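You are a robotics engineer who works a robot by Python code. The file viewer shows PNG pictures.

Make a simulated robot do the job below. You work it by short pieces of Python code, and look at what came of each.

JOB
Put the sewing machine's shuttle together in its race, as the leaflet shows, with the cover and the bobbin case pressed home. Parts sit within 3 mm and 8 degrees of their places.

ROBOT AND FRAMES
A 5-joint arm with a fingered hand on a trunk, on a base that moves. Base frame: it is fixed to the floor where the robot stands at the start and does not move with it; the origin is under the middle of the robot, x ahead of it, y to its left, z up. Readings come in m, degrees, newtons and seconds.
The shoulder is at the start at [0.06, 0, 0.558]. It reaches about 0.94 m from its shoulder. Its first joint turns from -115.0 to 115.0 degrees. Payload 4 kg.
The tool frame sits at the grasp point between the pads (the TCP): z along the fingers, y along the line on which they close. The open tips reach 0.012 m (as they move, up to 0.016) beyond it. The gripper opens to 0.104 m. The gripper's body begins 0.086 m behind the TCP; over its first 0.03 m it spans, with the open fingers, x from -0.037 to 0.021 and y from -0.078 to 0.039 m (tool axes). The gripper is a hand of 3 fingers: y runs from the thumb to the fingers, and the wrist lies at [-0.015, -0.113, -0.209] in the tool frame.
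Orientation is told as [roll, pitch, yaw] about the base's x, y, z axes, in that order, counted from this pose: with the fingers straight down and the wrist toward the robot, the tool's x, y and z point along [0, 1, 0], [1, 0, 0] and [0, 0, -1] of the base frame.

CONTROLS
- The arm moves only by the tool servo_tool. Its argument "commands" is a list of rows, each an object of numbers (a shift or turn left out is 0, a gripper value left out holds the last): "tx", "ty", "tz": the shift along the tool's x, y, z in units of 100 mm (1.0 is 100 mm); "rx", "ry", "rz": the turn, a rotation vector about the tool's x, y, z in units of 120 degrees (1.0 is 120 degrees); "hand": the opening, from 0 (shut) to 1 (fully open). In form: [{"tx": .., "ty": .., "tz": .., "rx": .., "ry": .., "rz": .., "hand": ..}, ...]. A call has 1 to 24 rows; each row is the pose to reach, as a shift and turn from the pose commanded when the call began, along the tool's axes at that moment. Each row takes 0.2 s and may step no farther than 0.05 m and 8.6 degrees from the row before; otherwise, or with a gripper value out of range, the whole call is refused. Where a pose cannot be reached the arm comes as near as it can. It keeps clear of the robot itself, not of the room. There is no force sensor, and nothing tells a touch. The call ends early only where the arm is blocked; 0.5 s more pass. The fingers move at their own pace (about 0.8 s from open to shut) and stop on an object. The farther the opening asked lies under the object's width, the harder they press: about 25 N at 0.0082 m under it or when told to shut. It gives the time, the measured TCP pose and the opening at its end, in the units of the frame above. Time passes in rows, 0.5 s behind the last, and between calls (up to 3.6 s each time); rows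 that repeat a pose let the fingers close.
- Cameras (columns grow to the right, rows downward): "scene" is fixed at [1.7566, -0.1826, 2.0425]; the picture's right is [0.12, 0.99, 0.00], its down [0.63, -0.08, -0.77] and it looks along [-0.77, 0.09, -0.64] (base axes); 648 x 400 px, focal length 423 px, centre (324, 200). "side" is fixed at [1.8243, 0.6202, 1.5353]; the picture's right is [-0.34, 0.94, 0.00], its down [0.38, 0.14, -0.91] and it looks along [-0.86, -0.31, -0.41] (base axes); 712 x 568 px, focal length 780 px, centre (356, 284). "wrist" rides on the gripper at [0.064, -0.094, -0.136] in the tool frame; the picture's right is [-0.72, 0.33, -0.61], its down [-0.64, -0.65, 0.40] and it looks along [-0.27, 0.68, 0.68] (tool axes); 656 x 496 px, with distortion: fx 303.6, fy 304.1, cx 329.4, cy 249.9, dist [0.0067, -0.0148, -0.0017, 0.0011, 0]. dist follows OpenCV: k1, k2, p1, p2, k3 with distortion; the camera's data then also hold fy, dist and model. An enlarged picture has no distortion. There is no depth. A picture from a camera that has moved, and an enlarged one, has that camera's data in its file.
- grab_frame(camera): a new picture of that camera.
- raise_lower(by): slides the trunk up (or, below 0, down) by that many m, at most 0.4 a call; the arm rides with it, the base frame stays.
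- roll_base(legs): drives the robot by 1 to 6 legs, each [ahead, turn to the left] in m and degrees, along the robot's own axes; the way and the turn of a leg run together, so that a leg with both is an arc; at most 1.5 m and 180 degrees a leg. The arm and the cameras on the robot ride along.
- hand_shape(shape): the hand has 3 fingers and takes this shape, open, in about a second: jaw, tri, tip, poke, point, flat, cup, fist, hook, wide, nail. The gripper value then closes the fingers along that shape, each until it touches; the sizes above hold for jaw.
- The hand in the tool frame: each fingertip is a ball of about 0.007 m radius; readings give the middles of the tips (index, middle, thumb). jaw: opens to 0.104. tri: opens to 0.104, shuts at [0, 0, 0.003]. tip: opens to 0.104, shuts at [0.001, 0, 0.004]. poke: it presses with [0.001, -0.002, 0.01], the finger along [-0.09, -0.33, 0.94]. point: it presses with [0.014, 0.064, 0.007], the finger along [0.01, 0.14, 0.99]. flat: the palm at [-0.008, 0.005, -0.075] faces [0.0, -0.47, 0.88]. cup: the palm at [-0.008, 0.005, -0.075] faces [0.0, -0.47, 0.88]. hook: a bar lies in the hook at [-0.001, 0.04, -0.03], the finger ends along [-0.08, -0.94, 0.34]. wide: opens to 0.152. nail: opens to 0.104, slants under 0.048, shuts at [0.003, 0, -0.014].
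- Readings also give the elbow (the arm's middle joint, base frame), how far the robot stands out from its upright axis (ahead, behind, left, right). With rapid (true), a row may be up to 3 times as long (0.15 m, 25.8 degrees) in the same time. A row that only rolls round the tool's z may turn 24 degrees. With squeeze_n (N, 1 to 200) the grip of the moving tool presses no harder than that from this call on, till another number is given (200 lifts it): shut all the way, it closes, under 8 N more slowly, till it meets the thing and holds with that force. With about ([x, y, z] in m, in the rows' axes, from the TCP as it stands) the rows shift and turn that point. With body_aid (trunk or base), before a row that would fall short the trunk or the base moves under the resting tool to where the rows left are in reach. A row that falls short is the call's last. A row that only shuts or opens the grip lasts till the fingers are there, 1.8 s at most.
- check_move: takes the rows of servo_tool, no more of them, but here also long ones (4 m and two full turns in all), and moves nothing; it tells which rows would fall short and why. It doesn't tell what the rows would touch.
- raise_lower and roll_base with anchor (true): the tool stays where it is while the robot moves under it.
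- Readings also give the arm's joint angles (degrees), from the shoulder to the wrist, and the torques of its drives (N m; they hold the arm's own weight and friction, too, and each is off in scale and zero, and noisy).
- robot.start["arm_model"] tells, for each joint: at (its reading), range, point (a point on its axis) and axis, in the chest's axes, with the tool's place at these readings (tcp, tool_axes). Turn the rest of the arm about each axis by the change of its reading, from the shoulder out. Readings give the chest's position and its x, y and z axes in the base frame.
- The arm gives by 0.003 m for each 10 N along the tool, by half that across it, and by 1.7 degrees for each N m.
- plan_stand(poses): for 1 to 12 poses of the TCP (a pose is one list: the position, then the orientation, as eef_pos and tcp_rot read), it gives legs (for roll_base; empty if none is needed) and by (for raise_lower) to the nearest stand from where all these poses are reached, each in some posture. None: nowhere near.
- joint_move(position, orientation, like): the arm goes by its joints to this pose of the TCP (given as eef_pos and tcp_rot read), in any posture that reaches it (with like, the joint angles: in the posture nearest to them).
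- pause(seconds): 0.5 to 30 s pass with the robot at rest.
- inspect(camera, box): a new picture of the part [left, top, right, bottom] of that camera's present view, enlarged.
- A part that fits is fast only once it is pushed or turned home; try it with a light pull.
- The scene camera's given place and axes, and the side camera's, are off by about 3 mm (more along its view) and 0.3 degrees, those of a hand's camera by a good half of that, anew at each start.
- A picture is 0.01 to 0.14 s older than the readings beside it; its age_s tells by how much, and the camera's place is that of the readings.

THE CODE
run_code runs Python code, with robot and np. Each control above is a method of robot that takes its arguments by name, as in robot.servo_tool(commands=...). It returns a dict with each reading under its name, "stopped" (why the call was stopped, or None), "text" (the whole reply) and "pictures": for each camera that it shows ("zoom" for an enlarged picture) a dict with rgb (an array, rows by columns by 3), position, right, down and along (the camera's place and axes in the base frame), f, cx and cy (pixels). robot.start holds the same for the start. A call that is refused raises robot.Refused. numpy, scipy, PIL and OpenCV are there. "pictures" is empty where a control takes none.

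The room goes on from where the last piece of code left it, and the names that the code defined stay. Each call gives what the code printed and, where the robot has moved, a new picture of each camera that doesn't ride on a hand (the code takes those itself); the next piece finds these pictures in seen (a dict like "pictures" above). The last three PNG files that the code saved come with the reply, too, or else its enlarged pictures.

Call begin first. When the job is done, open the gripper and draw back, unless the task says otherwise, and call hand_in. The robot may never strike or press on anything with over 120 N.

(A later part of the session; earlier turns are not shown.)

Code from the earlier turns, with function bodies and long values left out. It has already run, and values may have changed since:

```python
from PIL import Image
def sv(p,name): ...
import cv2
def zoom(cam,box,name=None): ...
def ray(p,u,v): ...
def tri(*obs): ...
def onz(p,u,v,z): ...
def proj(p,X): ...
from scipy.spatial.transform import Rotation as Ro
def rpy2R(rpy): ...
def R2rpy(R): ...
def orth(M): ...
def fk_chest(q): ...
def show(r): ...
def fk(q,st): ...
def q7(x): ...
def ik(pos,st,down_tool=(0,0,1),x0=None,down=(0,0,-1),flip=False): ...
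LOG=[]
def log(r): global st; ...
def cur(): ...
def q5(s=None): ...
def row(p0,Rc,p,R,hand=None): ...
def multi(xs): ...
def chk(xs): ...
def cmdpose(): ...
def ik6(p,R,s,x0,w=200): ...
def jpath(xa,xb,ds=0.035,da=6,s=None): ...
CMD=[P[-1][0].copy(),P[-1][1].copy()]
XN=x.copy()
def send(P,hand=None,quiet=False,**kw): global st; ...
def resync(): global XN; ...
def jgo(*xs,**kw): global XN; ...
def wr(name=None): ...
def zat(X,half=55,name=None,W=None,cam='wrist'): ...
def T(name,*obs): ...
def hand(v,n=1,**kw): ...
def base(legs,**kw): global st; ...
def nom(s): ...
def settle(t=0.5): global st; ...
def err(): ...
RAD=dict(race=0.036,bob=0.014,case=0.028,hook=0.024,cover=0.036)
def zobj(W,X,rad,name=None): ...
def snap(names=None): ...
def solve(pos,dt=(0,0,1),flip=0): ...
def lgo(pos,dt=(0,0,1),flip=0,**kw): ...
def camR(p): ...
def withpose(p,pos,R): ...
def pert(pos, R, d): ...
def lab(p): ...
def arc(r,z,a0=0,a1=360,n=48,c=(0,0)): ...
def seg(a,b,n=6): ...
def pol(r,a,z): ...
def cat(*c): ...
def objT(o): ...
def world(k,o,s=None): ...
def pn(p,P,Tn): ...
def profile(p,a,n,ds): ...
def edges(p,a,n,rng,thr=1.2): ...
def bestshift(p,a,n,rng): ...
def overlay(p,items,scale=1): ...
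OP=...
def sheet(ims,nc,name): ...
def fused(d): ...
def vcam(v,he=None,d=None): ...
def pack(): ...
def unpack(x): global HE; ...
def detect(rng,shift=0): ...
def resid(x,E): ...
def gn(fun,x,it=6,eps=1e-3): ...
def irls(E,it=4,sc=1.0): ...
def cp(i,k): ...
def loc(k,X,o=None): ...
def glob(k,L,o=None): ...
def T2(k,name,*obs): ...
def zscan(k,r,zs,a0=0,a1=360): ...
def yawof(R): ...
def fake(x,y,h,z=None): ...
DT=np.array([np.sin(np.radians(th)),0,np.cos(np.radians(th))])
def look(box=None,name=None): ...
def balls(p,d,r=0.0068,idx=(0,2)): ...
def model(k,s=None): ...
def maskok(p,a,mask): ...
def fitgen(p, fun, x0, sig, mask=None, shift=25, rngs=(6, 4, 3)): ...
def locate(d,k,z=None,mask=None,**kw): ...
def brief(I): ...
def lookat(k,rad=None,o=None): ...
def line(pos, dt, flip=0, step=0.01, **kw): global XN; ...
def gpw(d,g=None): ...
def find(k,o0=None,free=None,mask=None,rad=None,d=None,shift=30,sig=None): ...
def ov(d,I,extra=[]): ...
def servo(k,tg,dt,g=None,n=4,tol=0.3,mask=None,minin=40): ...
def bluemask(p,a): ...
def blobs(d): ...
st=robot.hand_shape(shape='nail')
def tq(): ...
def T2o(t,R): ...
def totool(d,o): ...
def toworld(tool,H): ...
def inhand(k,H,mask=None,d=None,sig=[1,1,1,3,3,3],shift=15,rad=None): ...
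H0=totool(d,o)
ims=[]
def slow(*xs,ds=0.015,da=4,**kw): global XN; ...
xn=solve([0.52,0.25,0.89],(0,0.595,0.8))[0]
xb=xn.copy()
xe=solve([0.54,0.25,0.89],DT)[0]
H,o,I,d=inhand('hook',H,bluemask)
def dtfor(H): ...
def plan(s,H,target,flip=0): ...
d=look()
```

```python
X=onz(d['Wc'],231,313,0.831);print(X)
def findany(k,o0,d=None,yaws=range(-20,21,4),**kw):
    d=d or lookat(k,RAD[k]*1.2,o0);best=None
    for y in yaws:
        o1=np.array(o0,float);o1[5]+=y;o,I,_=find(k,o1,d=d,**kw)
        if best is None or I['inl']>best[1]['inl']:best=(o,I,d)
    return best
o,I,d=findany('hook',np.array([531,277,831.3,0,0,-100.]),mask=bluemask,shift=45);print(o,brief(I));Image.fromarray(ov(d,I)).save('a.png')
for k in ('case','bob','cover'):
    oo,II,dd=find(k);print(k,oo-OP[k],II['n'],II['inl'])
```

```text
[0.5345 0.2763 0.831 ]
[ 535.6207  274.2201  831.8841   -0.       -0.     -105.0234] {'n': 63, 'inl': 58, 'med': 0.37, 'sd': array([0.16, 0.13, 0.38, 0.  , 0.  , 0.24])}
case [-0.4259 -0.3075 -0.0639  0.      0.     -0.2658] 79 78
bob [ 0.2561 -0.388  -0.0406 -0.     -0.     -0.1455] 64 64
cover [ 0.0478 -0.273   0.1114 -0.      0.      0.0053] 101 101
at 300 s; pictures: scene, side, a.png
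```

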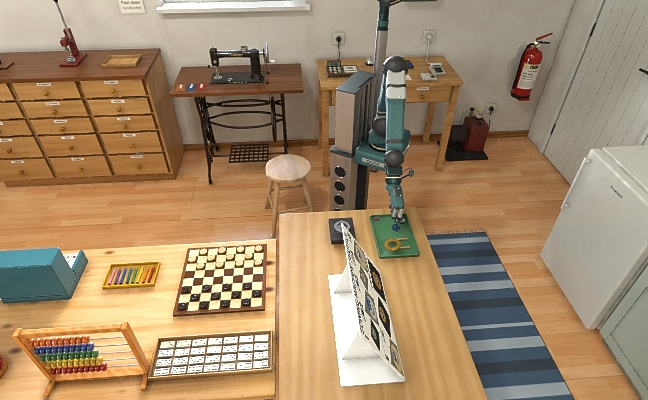

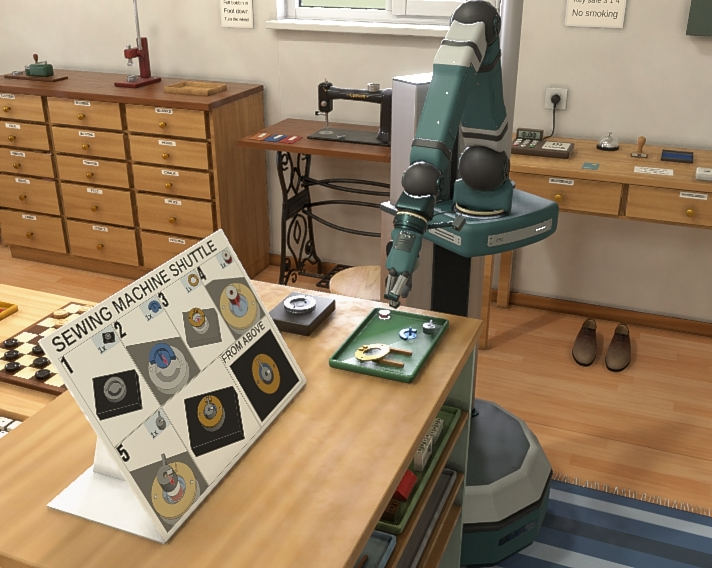

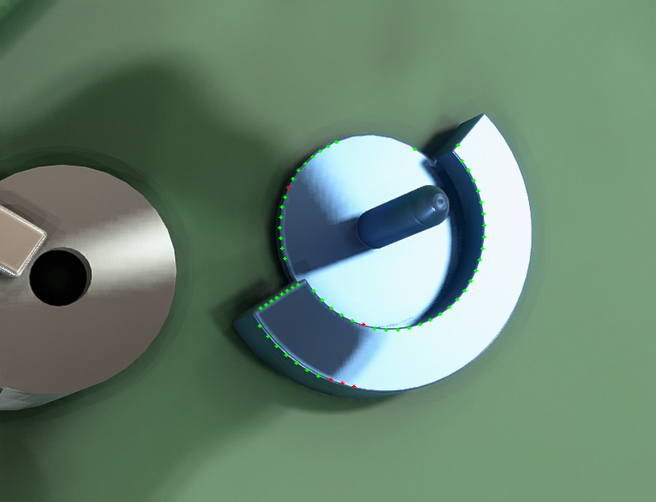

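```python
OP['hook']=o.copy();OP['hook'][2]=831.3
def rect(p,z,x0,x1,y0,y1,s=5,grid=10):
    # top view: x up, y to the left (mm)
    xs=x1-np.arange(int((x1-x0)*s))/s;ys=y1-np.arange(int((y1-y0)*s))/s
    Y,X=np.meshgrid(ys,xs);uv=proj(p,np.stack([X,Y,0*X+z],-1).reshape(-1,3)/1000).reshape(*X.shape,2).astype('float32')-0.5
    im=cv2.remap(np.ascontiguousarray(p['rgb']).astype('uint8'),uv[...,0],uv[...,1],cv2.INTER_CUBIC)
    if grid:
        for x in range(int(np.ceil(x0/grid))*grid,int(x1),grid):
            r=int((x1-x)*s);im[r:r+1,::4]=255;cv2.putText(im,str(x),(2,r-2),0,0.4,(255,255,255))
        for y in range(int(np.ceil(y0/grid))*grid,int(y1),grid):
            c=int((y1-y)*s);im[::4,c:c+1]=255;cv2.putText(im,str(y),(c+2,12),0,0.4,(255,255,255))
    return im
line([0.56,0.26,0.93],(0,0,1));lgo([0.62,0.23,0.93],(0,0.55,0.8))
d=look();z1=withpose(zobj(d['Wc'],[0.635,0.262,0.83],0.06),*d['cam'])
lgo([0.52,0.20,0.93],(0,0.55,0.8));d=look();z2=withpose(zobj(d['Wc'],[0.49,0.25,0.83],0.075),*d['cam'])
Image.fromarray(rect(z1,832.3,580,700,170,340,6)).save('a.png');Image.fromarray(rect(z2,835,440,570,170,345,6)).save('b.png')
```

```text
{'stopped': None, 'time': 303.5, 'eef_pos': [0.6188, 0.2301, 0.9297], 'tcp_rot': [0.0, 34.6, -10.0], 'opening': 0.0313, 'joint angles': [64.7, 38.1, 0.0, 77.7, 0.0, 61.7, -0.1], 'robot x, y, heading': [0.0411, 0.2576, 54.5], 'chest position': [0.0415, 0.2636, 1.0422]}
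{'stopped': None, 'time': 305.2, 'eef_pos': [0.5194, 0.201, 0.9297], 'tcp_rot': [0.0, 34.4, -16.1], 'opening': 0.0313, 'joint angles': [70.5, 23.5, 0.0, 101.6, 0.0, 52.3, 0.1], 'robot x, y, heading': [0.0411, 0.2577, 54.5], 'chest position': [0.0412, 0.2636, 1.0421]}
at 306 s; pictures: scene, side, a.png, b.png
```

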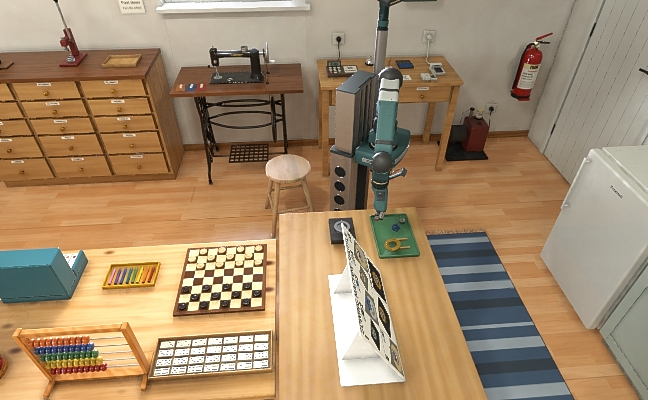

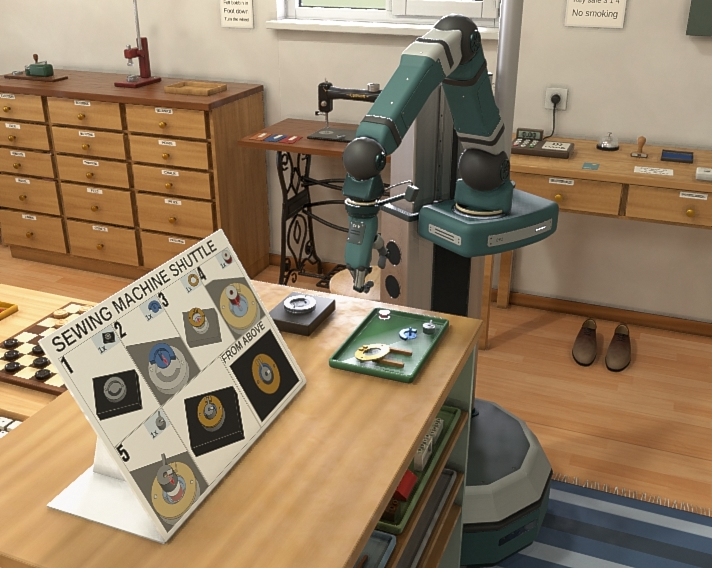

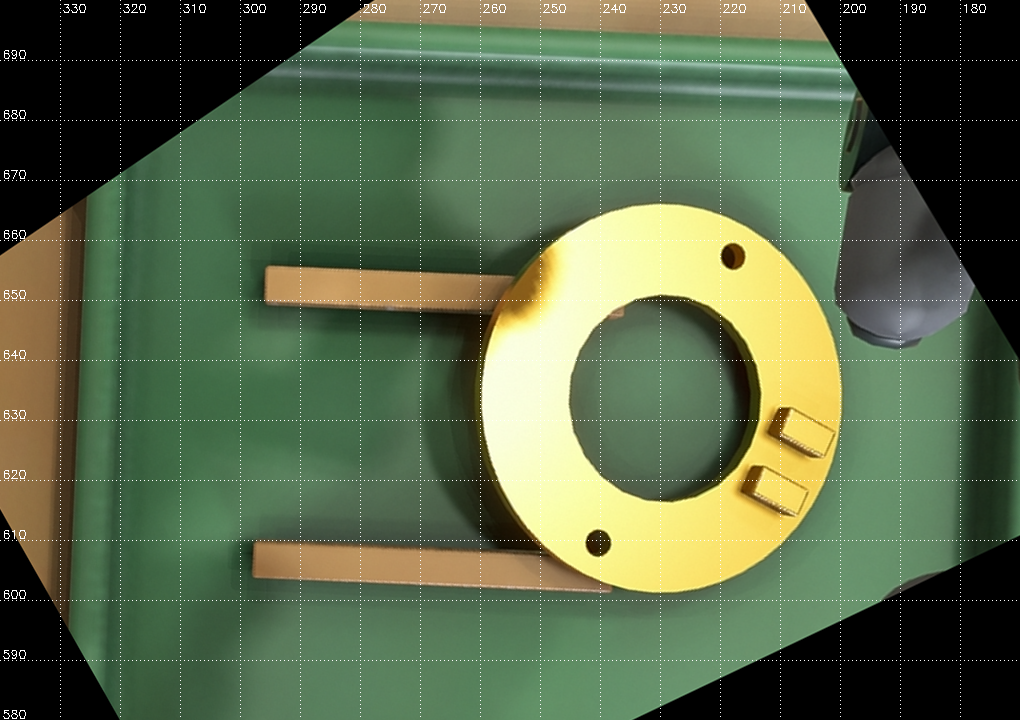

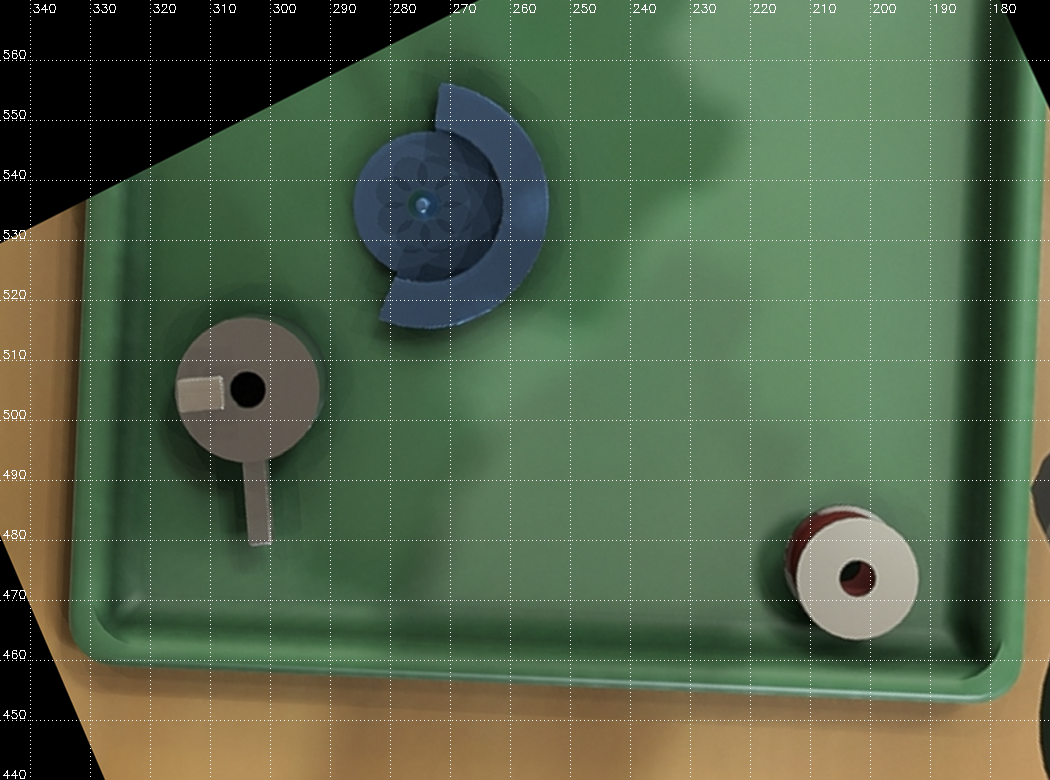

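```python
line([0.56,0.23,0.93],(0,0,1))
st=robot.hand_shape(shape='tip');hand(0.68,2);print(st['opening'],st['fingertips'])
GP=np.array([-0.0004,-0.0005,0.0034]);DC=np.array([np.sin(np.radians(6)),-0.012,np.cos(np.radians(6))])
def goldmask(p,a):
    im=np.asarray(p['rgb']).astype(int);m=((im[...,0]>im[...,2]+35)&(im[...,0]>im[...,1]-12)).astype('uint8')
    m=cv2.dilate(cv2.morphologyEx(m,cv2.MORPH_OPEN,np.ones((5,5))),np.ones((13,13)));H_,Wd=m.shape
    return m[np.clip(a[:,1].astype(int),0,H_-1),np.clip(a[:,0].astype(int),0,Wd-1)]>0
def gto(tg,dt,g=None,**kw):
    g=GP if g is None else g;tg=np.array(tg)/1000
    x,R,e=ik(tg,st,dt,x0=XN);return line(tg-R@g,dt,**kw)
tg=np.array([633.8,232.0,860]);gto(tg,DC)
d,I=servo('cover',tg,DC,n=2,tol=0.5);print(R2rpy(d['tool'][1]),tq())
Image.fromarray(ov(d,I,[(balls(d['z'],d),(255,255,0))])).save('a.png');sv(d['W'],'b.png')
```

```text
0.0735 [[-0.0005, 0.0431, 0.0033], [-0.0085, -0.0033, -0.0466], [-0.0006, -0.0433, 0.0024]]
err [ 0.26 -1.21 -0.47] by readings [ 0.56 -1.41 -0.18] 111 107 0.11
err [-0.71 -0.11 -0.37] by readings [-1.42 -0.38 -0.26] 109 108 0.11
err [ 0.25 -0.26  0.79] by readings [ 0.5  -0.06  0.61] 112 109 0.13
[-6.0146 -0.5745 -1.1777] [  0.04 -15.27  -5.97  -0.65   0.08]
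at 316 s; pictures: scene, side, a.png, b.png
```

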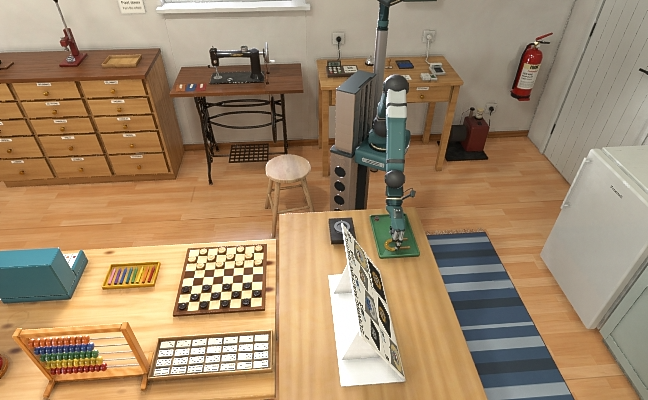

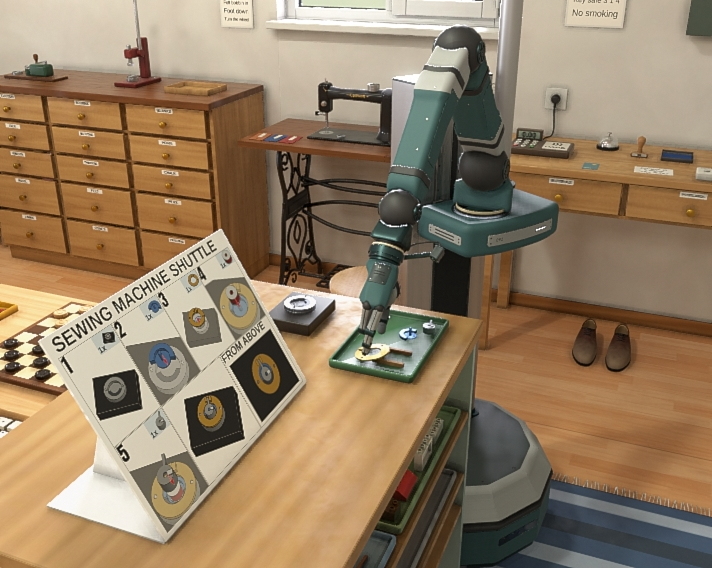

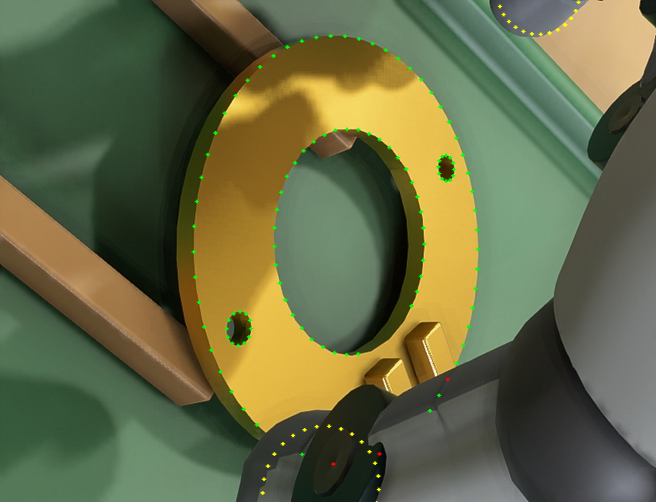

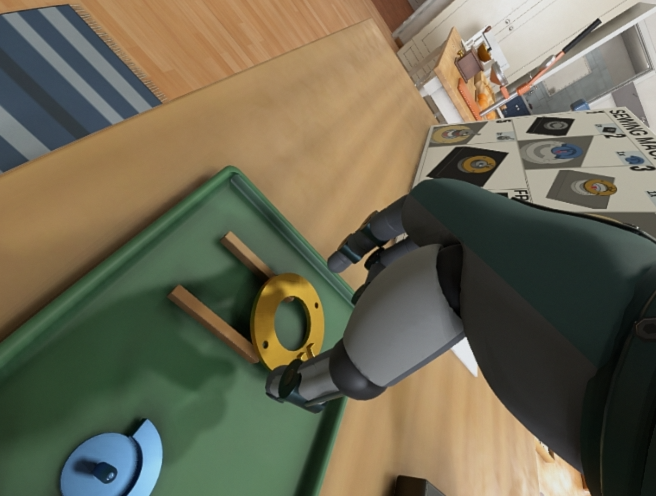

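```python
def descend(k,xy,zs,dt,mask=None,minin=25,thr=0.12,gain=0.6,g=None,d=None):
    t0=tq()[3];d=d or globals()['d']
    for z in zs:
        e=np.array([*xy,z])/1000-gpw(d,g);e[:2]*=gain
        line(CMD[0]+e,dt,step=0.003)
        d=lookat(k);I=locate(d,k,mask=mask);print(z,(gpw(d,g)*1000).round(2),I['n'],I['inl'],I['med'],tq())
        if I['inl']<minin or I['inl']<0.5*I['n']:print('BAD FIT');break
        if abs(tq()[3]-t0)>thr:print('contact');break
    return d,I
d,I=descend('cover',[633.0,232],[848,841,837,835.5,834.7],DC)
Image.fromarray(ov(d,I,[(balls(d['z'],d),(255,255,0))])).save('a.png');zat(OP['cover'][:3]/1000,35,'b.png',cam='side');sv(d['W'],'c.png')
```

```text
848 [632.28 231.81 848.57] 107 104 0.11 [  0.05 -15.45  -5.85  -0.64   0.08]
841 [634.03 231.78 841.04] 103 102 0.1 [  0.06 -15.64  -5.59  -0.67   0.09]
837 [633.17 231.94 836.25] 100 98 0.14 [  0.01 -15.62  -5.61  -0.65   0.09]
835.5 [632.65 231.7  835.77] 99 97 0.12 [  0.08 -15.58  -5.62  -0.65   0.08]
834.7 [632.76 231.75 834.53] 98 97 0.12 [  0.05 -15.9   -5.44  -0.57   0.08]
at 322 s; pictures: scene, side, a.png, b.png, c.png
```

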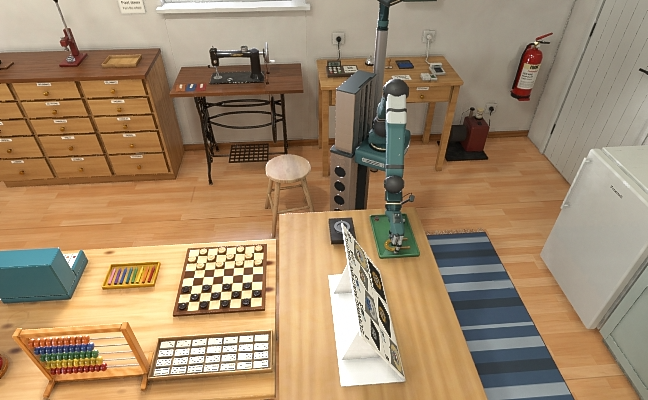

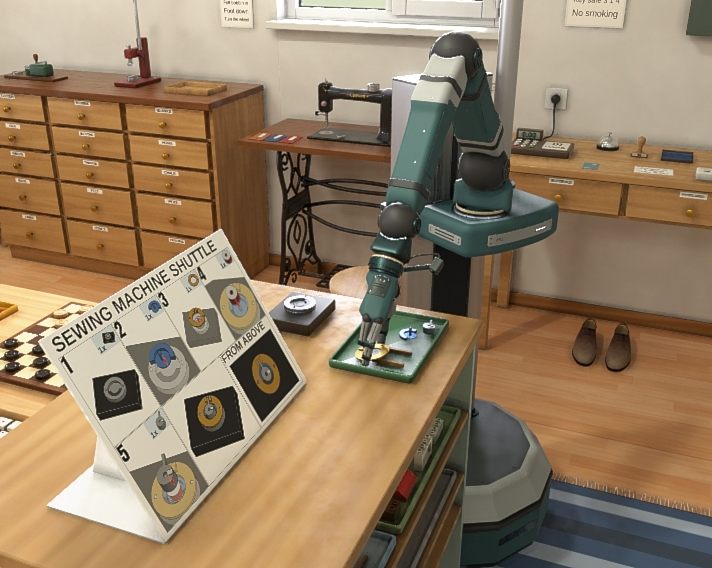

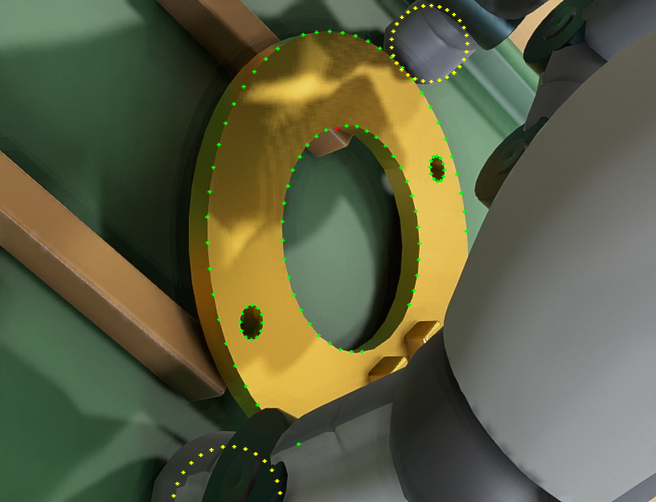

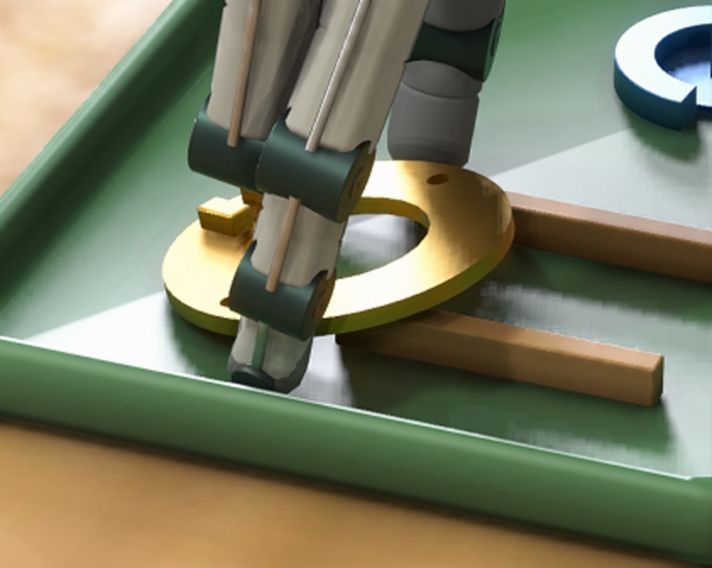

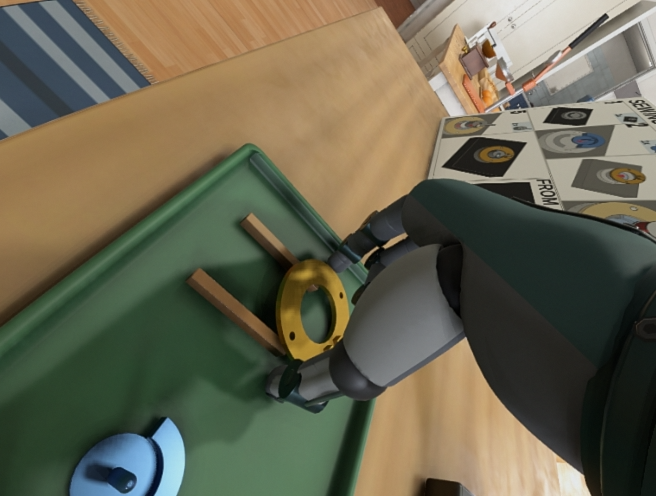

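```python
hand(0,3,squeeze_n=7);print(st['opening'],st['fingertips'],tq())
d=lookat('cover');o,I,d=find('cover',d=d,sig=[3,3,1,5,5,10]);print(o-OP['cover'],I['n'],I['inl']);H=totool(d,o);ims=[ov(d,I,[(balls(d['z'],d),(255,255,0))])]
line(CMD[0]+[0,0,0.004],DC,step=0.002)
H,o,I,d=inhand('cover',H,sig=[2,2,2,8,8,5]);ims.append(ov(d,I));print(st['fingertips'],tq())
sheet(ims,2,'a.png');zat(OP['cover'][:3]/1000,35,'b.png',cam='side')
```

```text
0.058 [[0.0011, 0.0362, 0.0049], [-0.0093, -0.0046, -0.0567], [-0.0001, -0.0381, 0.0031]] [  0.07 -15.86  -5.79  -0.72   0.09]
[-1.5914 -1.4399  0.2002 -0.2304  0.4251  0.7301] 99 97
world [ 632.29  228.58  837.75   14.63   -0.15 -116.01] shift [-0.02  0.02  0.23] turn [-0.04  2.8   0.05] 97 93 0.11 0.0587
[[-0.0004, 0.0361, 0.0035], [-0.0091, -0.0026, -0.0583], [-0.0001, -0.0381, 0.0031]] [  0.05 -15.71  -5.81  -0.73   0.08]
at 326 s; pictures: scene, side, a.png, b.png
```

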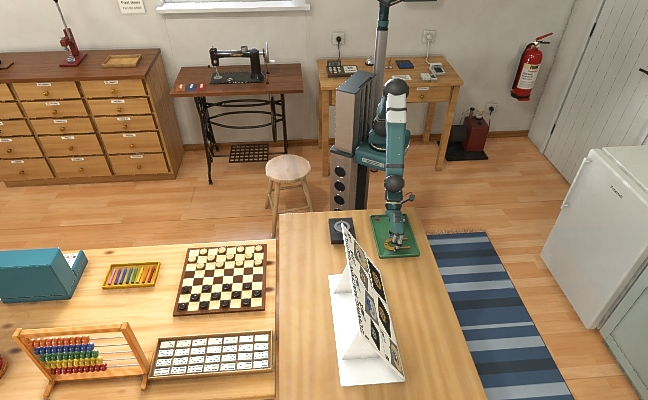

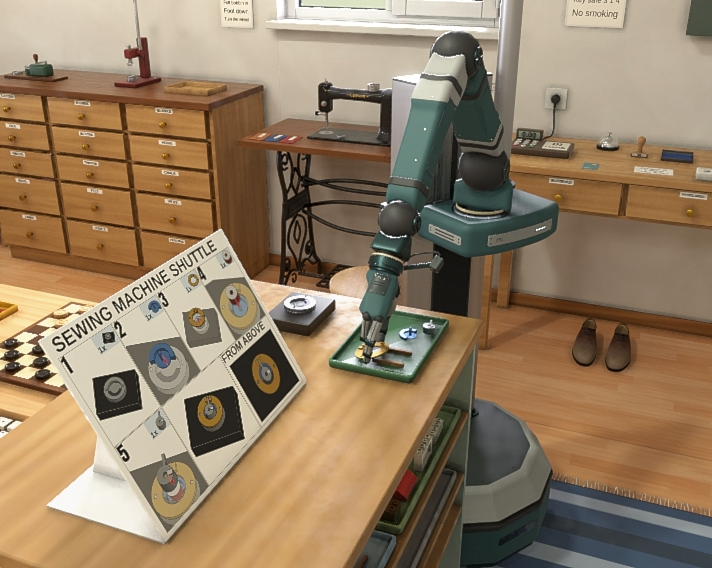

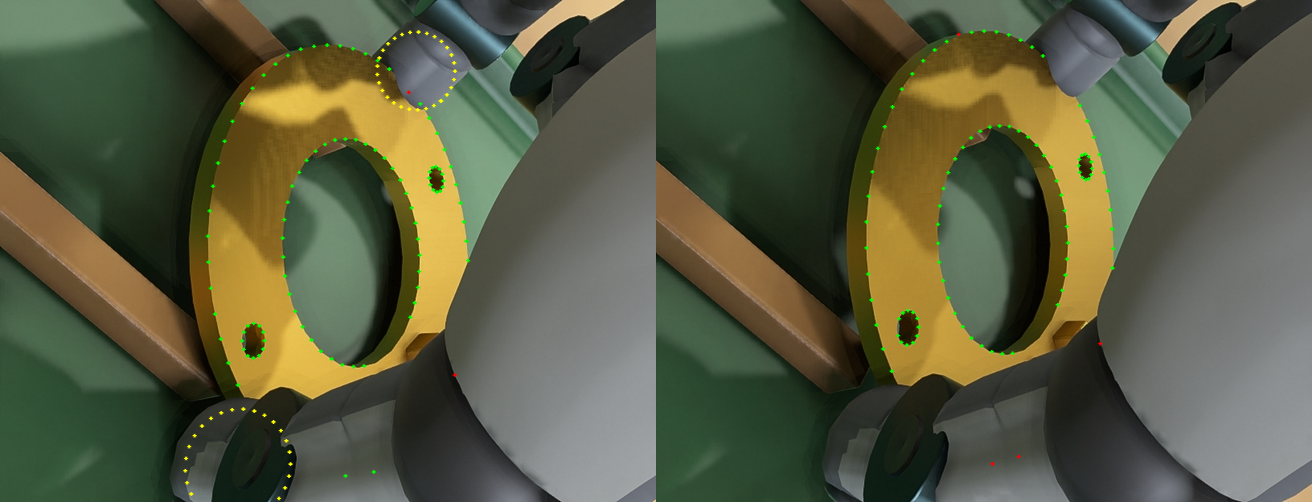

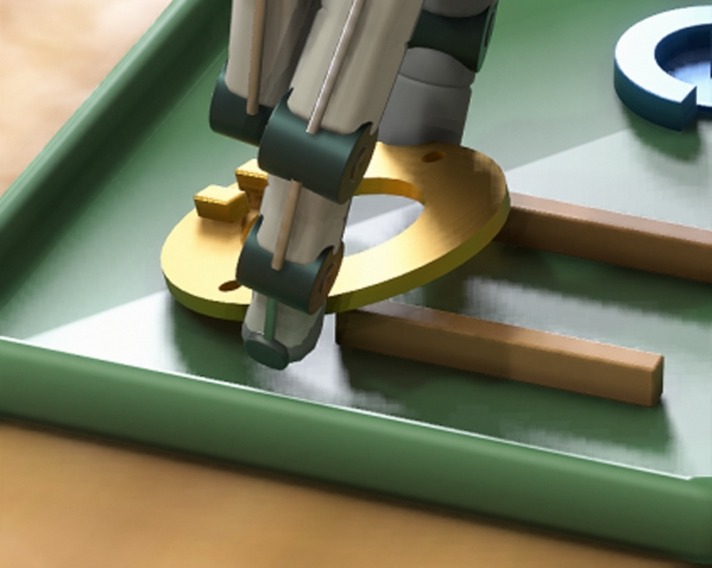

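```python
line(CMD[0]+[0,0,0.007],DC,step=0.002)
H,o,I,d=inhand('cover',H,sig=[2,2,2,8,8,5],shift=25);Image.fromarray(ov(d,I)).save('a.png')
def lowest(o):
    P=glob('cover',arc(32,-3.5,n=180)[0],o)*1000;return P[P[:,2].argmin()]
print(lowest(o),tq())
```

```text
world [ 631.88  229.65  845.22   14.91   -0.53 -116.38] shift [ 0.26 -0.09  0.14] turn [-0.22  0.26  0.46] 104 96 0.12 0.0587
[630.6192 199.6599 833.6033] [  0.09 -15.45  -5.99  -0.72   0.07]
at 327 s; pictures: scene, side, a.png
```

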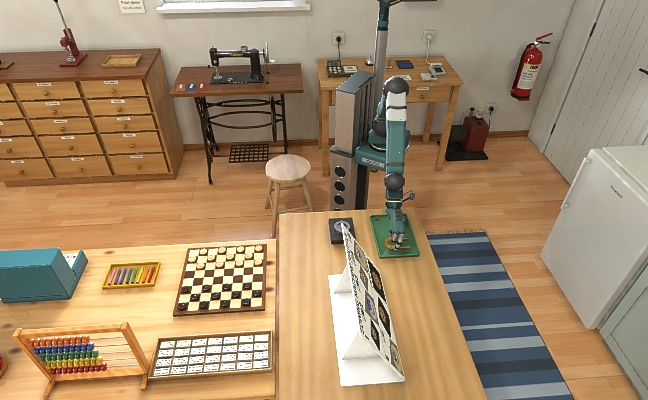

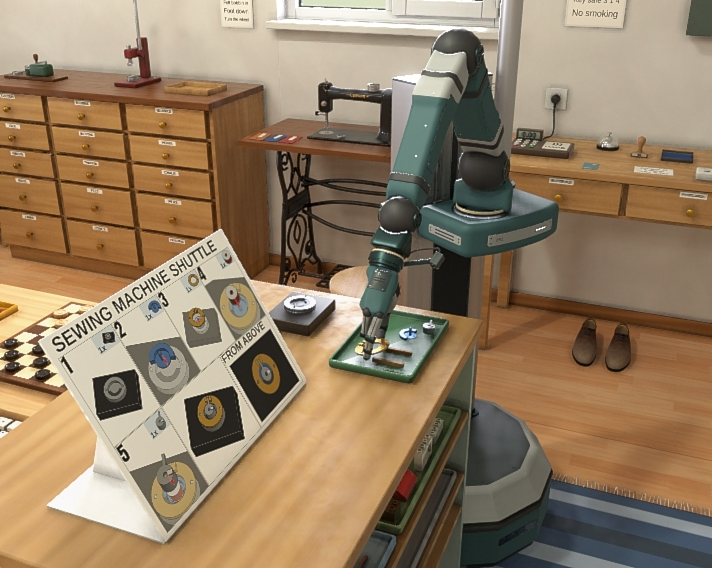

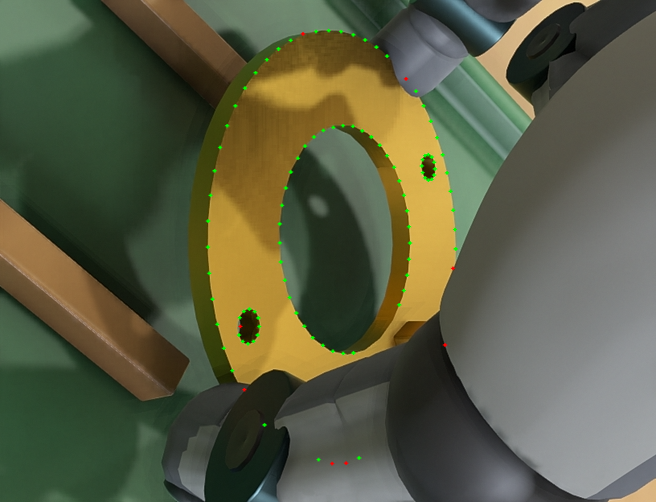

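```python
line(CMD[0]+(np.array([628.4,262,845.5])-o[:3])/1000,DC,step=0.004)
H,o,I,d=inhand('cover',H,sig=[2,2,2,8,8,5],shift=25)
for z in (842,840,838.5,837.3):
    e=(np.array([628.4,262,z])-o[:3])/1000;e[:2]*=0.5
    line(CMD[0]+e,DC,step=0.001)
    H,o,I,d=inhand('cover',H,sig=[2,2,2,8,8,5],shift=25);print(tq())
    if I['inl']<60 or tq()[3]>-0.35:break
Image.fromarray(ov(d,I)).save('a.png');zat(o[:3]/1000,35,'b.png',cam='side')
```

```text
world [ 628.64  261.96  845.94   15.14    0.25 -113.19] shift [-0.02  0.    0.02] turn [-0.01  0.16  0.01] 101 96 0.1 0.0587
world [ 628.64  260.28  842.58   14.05    0.14 -113.25] shift [-0.02  0.02 -0.04] turn [-0.02 -1.04 -0.02] 99 97 0.11 0.0587
[  0.08 -14.93  -6.02  -0.8    0.08]
world [ 629.49  261.69  837.35   13.12    0.42 -112.4 ] shift [0.05 0.79 1.88] turn [-0.02 -1.04 -0.84] 60 42 0.71 0.0587
[  0.02 -15.68  -5.72  -0.7    0.09]
at 333 s; pictures: scene, side, a.png, b.png
```

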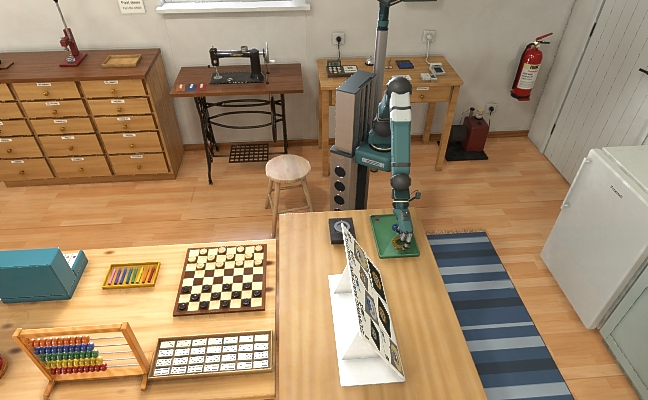

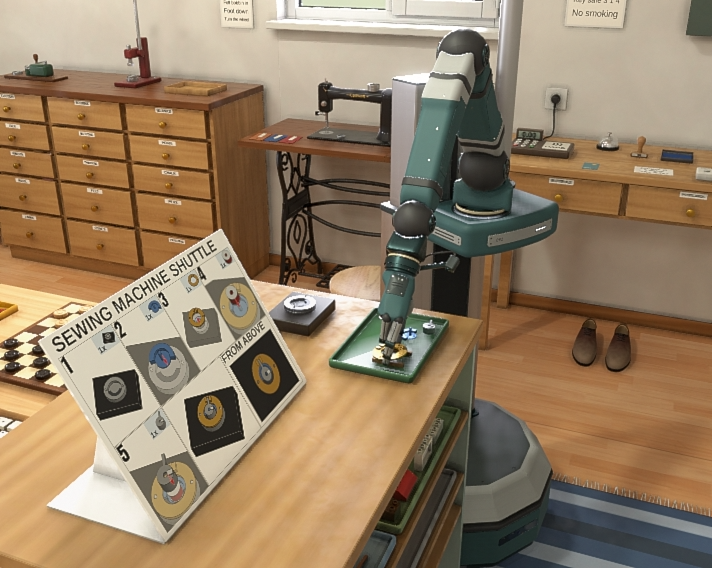

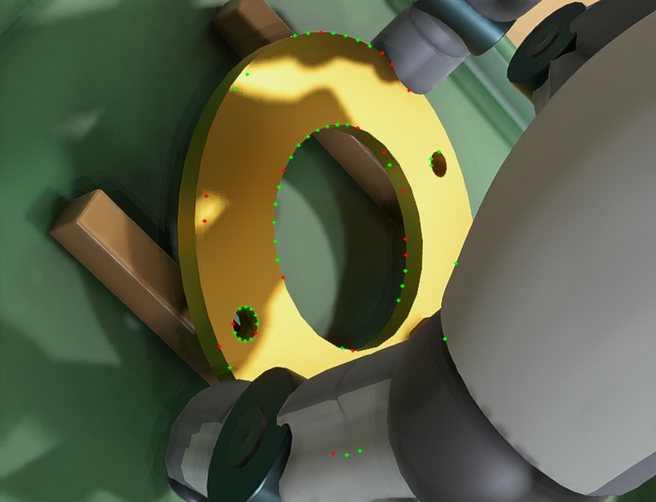

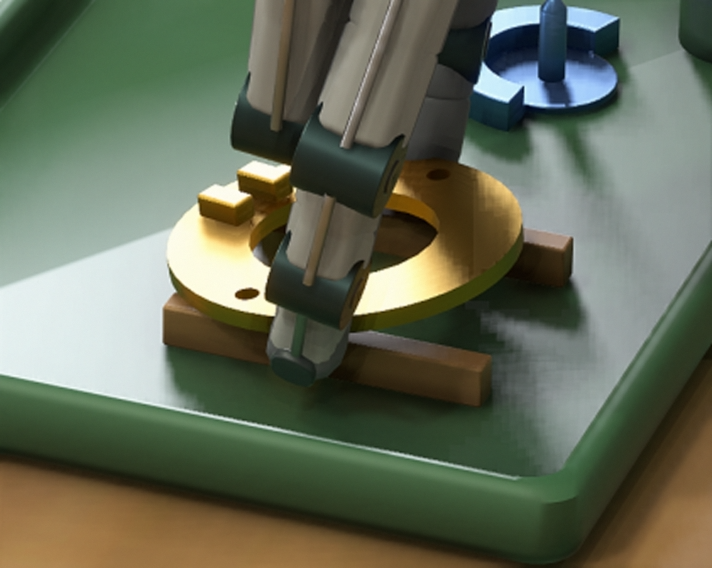

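```python
def besttilt(k,o0,d,tilts,**kw):
    best=None
    for t in tilts:
        o1=o0.copy();o1[3]=t;r=find(k,o1,d=d,sig=[2,2,2,8,8,5],**kw)
        if best is None or r[1]['inl']>best[1]['inl']:best=r
    print(best[0].round(2),best[1]['n'],best[1]['inl']);return best
o,I,d=besttilt('cover',np.array([628.6,261.5,839.5,8,0,-113.2]),d,[0,3,6,9,12])
line(CMD[0]+[0,0,(837.2-o[2])/1000],DC,step=0.001)
d=lookat('cover',o=o);o[2]=837.2;o,I,d=besttilt('cover',o,d,[0,3,6]);print(tq())
if abs(o[3])<4 and I['inl']>60:
    hand(0.7,2,squeeze_n=200);line(CMD[0]+[0,0,0.05],DC,step=0.006)
    o,I,d=find('cover',o,sig=[3,3,2,5,5,5]);print(o,brief(I));OP['cover']=o.copy()
Image.fromarray(ov(d,I)).save('a.png');zat(o[:3]/1000,35,'b.png',cam='side')
```

```text
[ 628.8   261.72  839.5     7.57   -0.12 -113.18] 100 94
[ 627.59  261.84  837.83    3.21   -0.16 -113.2 ] 98 92
[  0.13 -14.96  -5.68  -0.73   0.07]
[ 628.1766  262.5661  836.0622    0.1012    0.0667 -113.1958] {'n': 114, 'inl': 113, 'med': 0.15, 'sd': array([0.16, 0.13, 0.31, 0.22, 0.22, 0.15])}
at 338 s; pictures: scene, side, a.png, b.png
```

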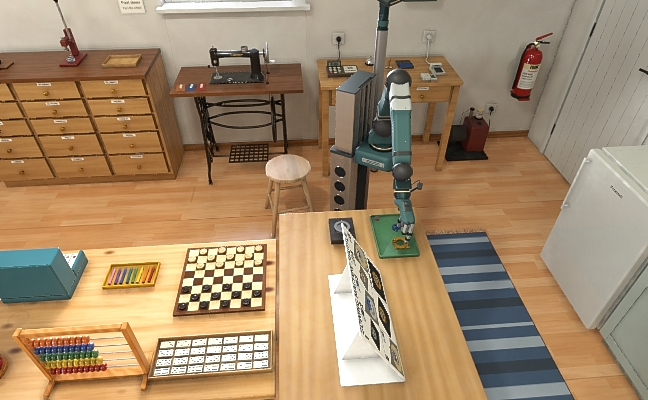

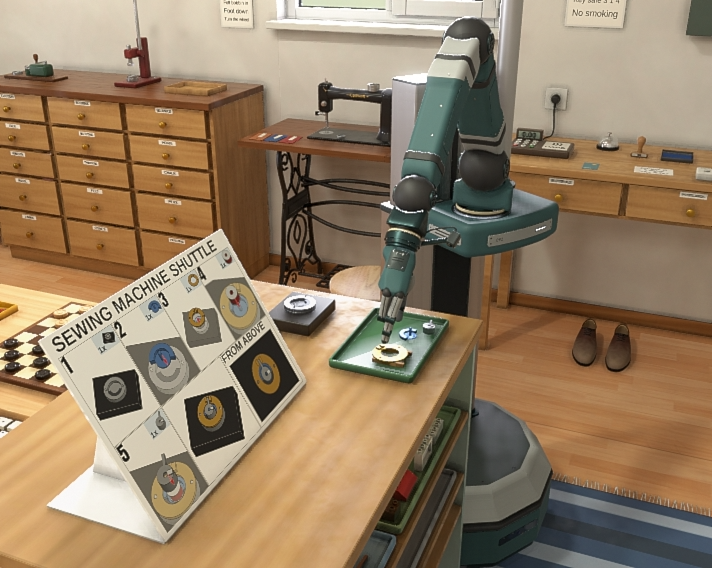

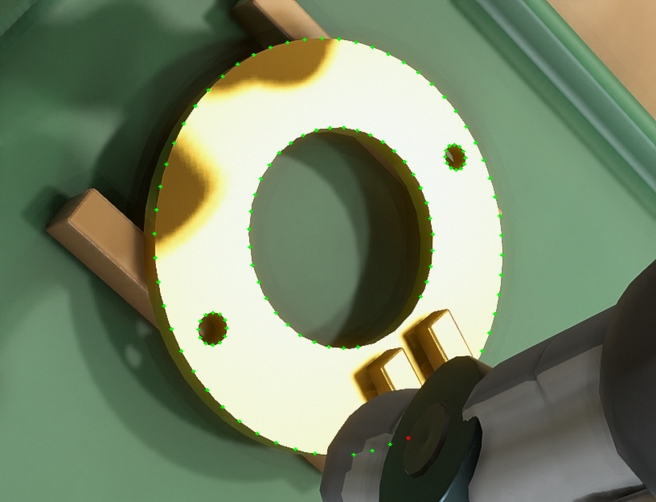

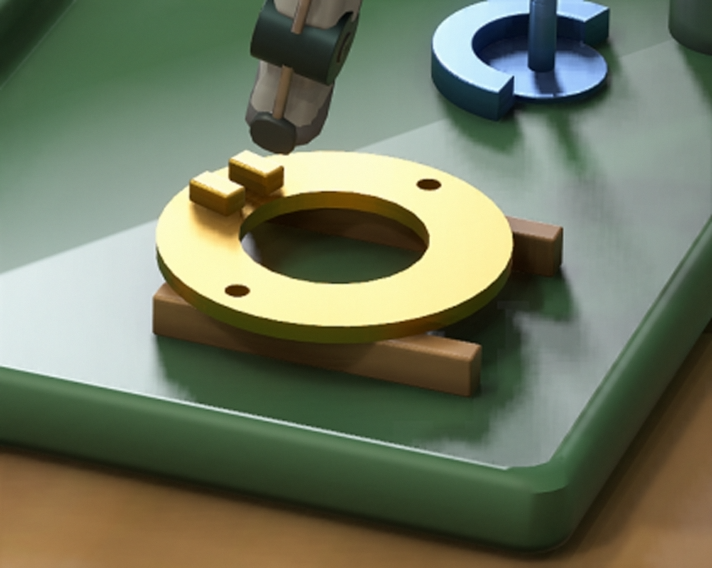

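```python
OP['cover'][2:5]=[836.3,0,0]
line(CMD[0]+[0,0,0.06],(0,0,1))
jgo([65,-5,115,33,0])
base([[0,35.5],[0.49,0]])
```

```text
{'stopped': None, 'time': 341.1, 'eef_pos': [0.5377, 0.2442, 1.086], 'tcp_rot': [0.0, 0.1, -10.3], 'opening': 0.0758, 'joint angles': [64.8, -4.9, 0.0, 115.1, 0.0, 32.9, 0.0], 'robot x, y, heading': [0.0411, 0.2577, 54.5], 'chest position': [0.0416, 0.2631, 1.0427]}
{'stopped': None, 'time': 345.5, 'eef_pos': [0.4611, 1.0134, 1.088], 'tcp_rot': [-0.1, -0.1, 24.6], 'opening': 0.0758, 'joint angles': [64.9, -5.0, 0.0, 115.2, 0.0, 32.7, -0.1], 'robot x, y, heading': [0.0453, 0.7428, 89.3], 'chest position': [0.0426, 0.745, 1.0442]}
[[0.009, 1.0, -0.0008], [-1.0, 0.009, 0.0], [0.0, 0.0008, 1.0]] ['stands out: [0.31, 0.286, 0.326, 0.469]']
at 346 s; pictures: scene, side
```

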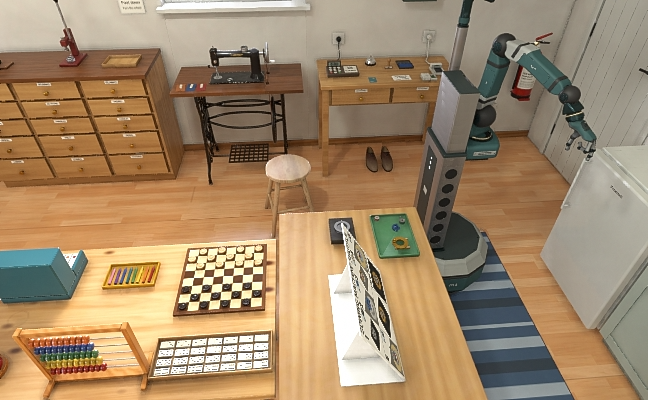

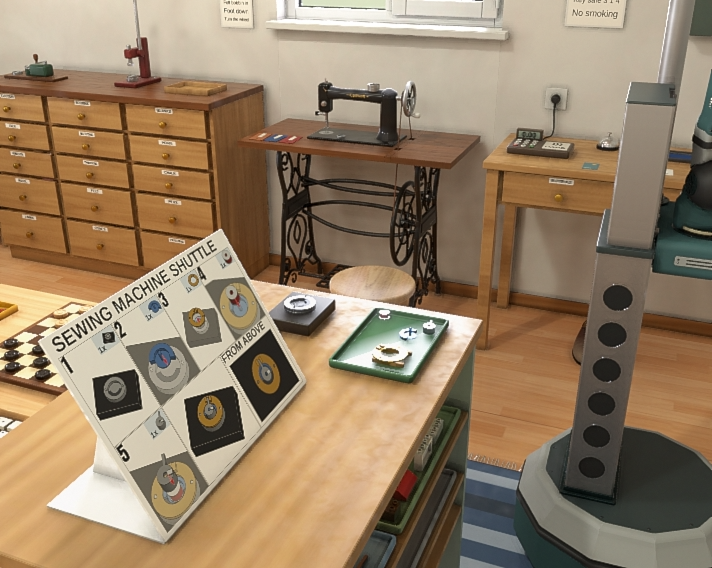

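```python
base([[0,-91.7]])
base([[0.51,0]]);resync()
def ikh(k,o,dt=(0,0,1),s=None,z=0.86):
    x,R,e=ik(np.array([o[0]/1000,o[1]/1000,z]),s or st,dt);return x.round(1),round(yawof(R),1),round(e,2)
print(ikh('hook',OP['hook']),ikh('race',OP['race']))
```

```text
{'stopped': None, 'time': 349.9, 'eef_pos': [0.2898, 0.3123, 1.0915], 'tcp_rot': [0.0, -0.2, -68.1], 'opening': 0.0758, 'joint angles': [64.9, -5.2, 0.0, 114.7, 0.0, 33.4, -0.1], 'robot x, y, heading': [0.0422, 0.7445, -3.0], 'chest position': [0.0421, 0.745, 1.0441]}
[[0.9984, -0.0557, 0.0], [0.0557, 0.9984, 0.0001], [0.0, -0.0001, 1.0]] ['stands out: [0.309, 0.286, 0.326, 0.469]']
{'stopped': None, 'time': 353.1, 'eef_pos': [0.7947, 0.2826, 1.0972], 'tcp_rot': [-0.1, -0.1, -68.3], 'opening': 0.0758, 'joint angles': [64.9, -5.3, 0.0, 114.1, 0.0, 34.2, -0.1], 'robot x, y, heading': [0.5487, 0.7128, -3.4], 'chest position': [0.5484, 0.7154, 1.044]}
[[0.9982, -0.0593, -0.0003], [0.0593, 0.9982, 0.0], [0.0003, 0.0, 1.0]] ['stands out: [0.309, 0.286, 0.326, 0.469]']
resync [0.7944 0.2829 1.1017] [ -0.0361  -0.0942 -68.2696] [ 64.9927  -5.4729 113.5962  34.7742  -0.1157] 0.2018986154346127
(array([ 98. ,  15.3, 135.8,  -8.1,   0. ]), np.float64(-101.4), np.float64(0.0)) (array([94.4, 43.5, 85.8, 13.7,  0. ]), np.float64(-97.8), np.float64(0.0))
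at 353 s; pictures: scene, side
```

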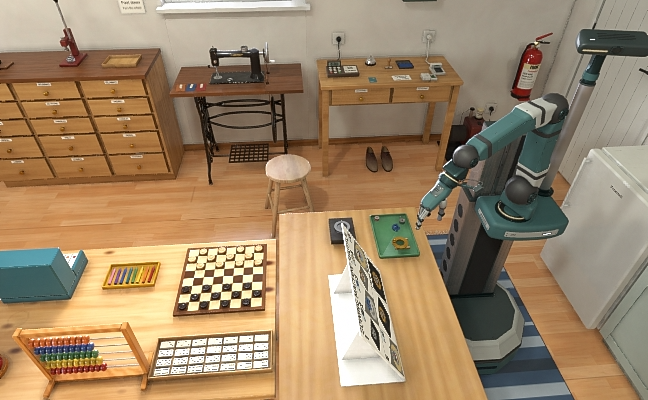

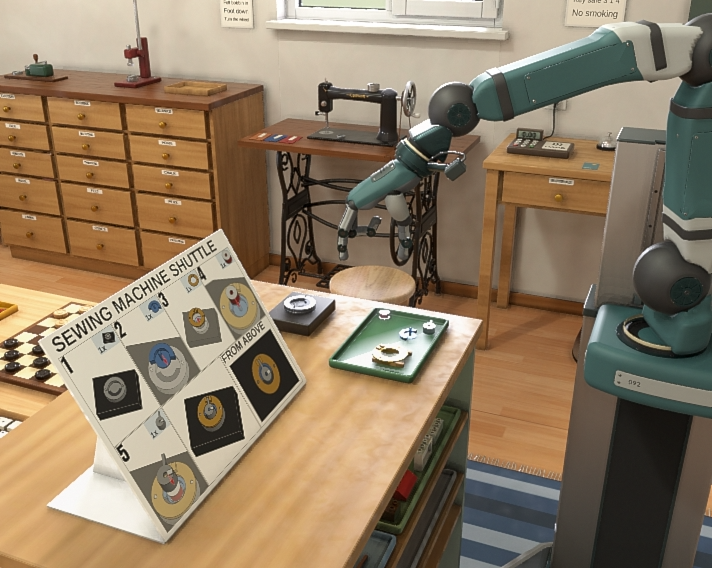

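```python
DV=np.array([0,0,1.]);GP=np.array([0.0032,0,-0.0145])
st=robot.hand_shape(shape='nail');hand(0.11,2)
lgo([0.536,0.274,0.93]);gto([*OP['hook'][:2],880],DV)
d=lookat('cover');I=locate(d,'cover');print(brief(I));z=zobj(d['Wc'],OP['hook'][:3]/1000,0.026);lab(z);d['z']=withpose(z,*d['cam'])
o,I,d=find('hook',d=d);print(o,brief(I))
if I['inl']>60: OP['hook']=o.copy();OP['hook'][2]=831.3
Image.fromarray(ov(d,I,[(balls(d['z'],d),(255,255,0))])).save('a.png');sv(d['W'],'b.png')
```

```text
{'stopped': None, 'time': 359.3, 'eef_pos': [0.5358, 0.2731, 0.93], 'tcp_rot': [-0.2, 0.1, -101.0], 'opening': 0.0112, 'joint angles': [97.9, 5.1, 0.0, 132.9, 0.0, 5.2, -0.4], 'robot x, y, heading': [0.5486, 0.7128, -3.4], 'chest position': [0.5479, 0.7154, 1.044]}
{'n': 120, 'inl': 120, 'med': 0.13, 'sd': array([0.19, 0.19, 0.15, 0.06, 0.06, 0.05]), 'x': array([ 0.3673,  0.0653, -0.2179, -0.0078,  0.002 , -0.0007])}
[ 535.4689  275.0421  831.0186    0.       -0.     -105.2023] {'n': 97, 'inl': 88, 'med': 0.35, 'sd': array([0.1 , 0.12, 0.24, 0.  , 0.  , 0.19])}
at 362 s; pictures: scene, side, a.png, b.png
```

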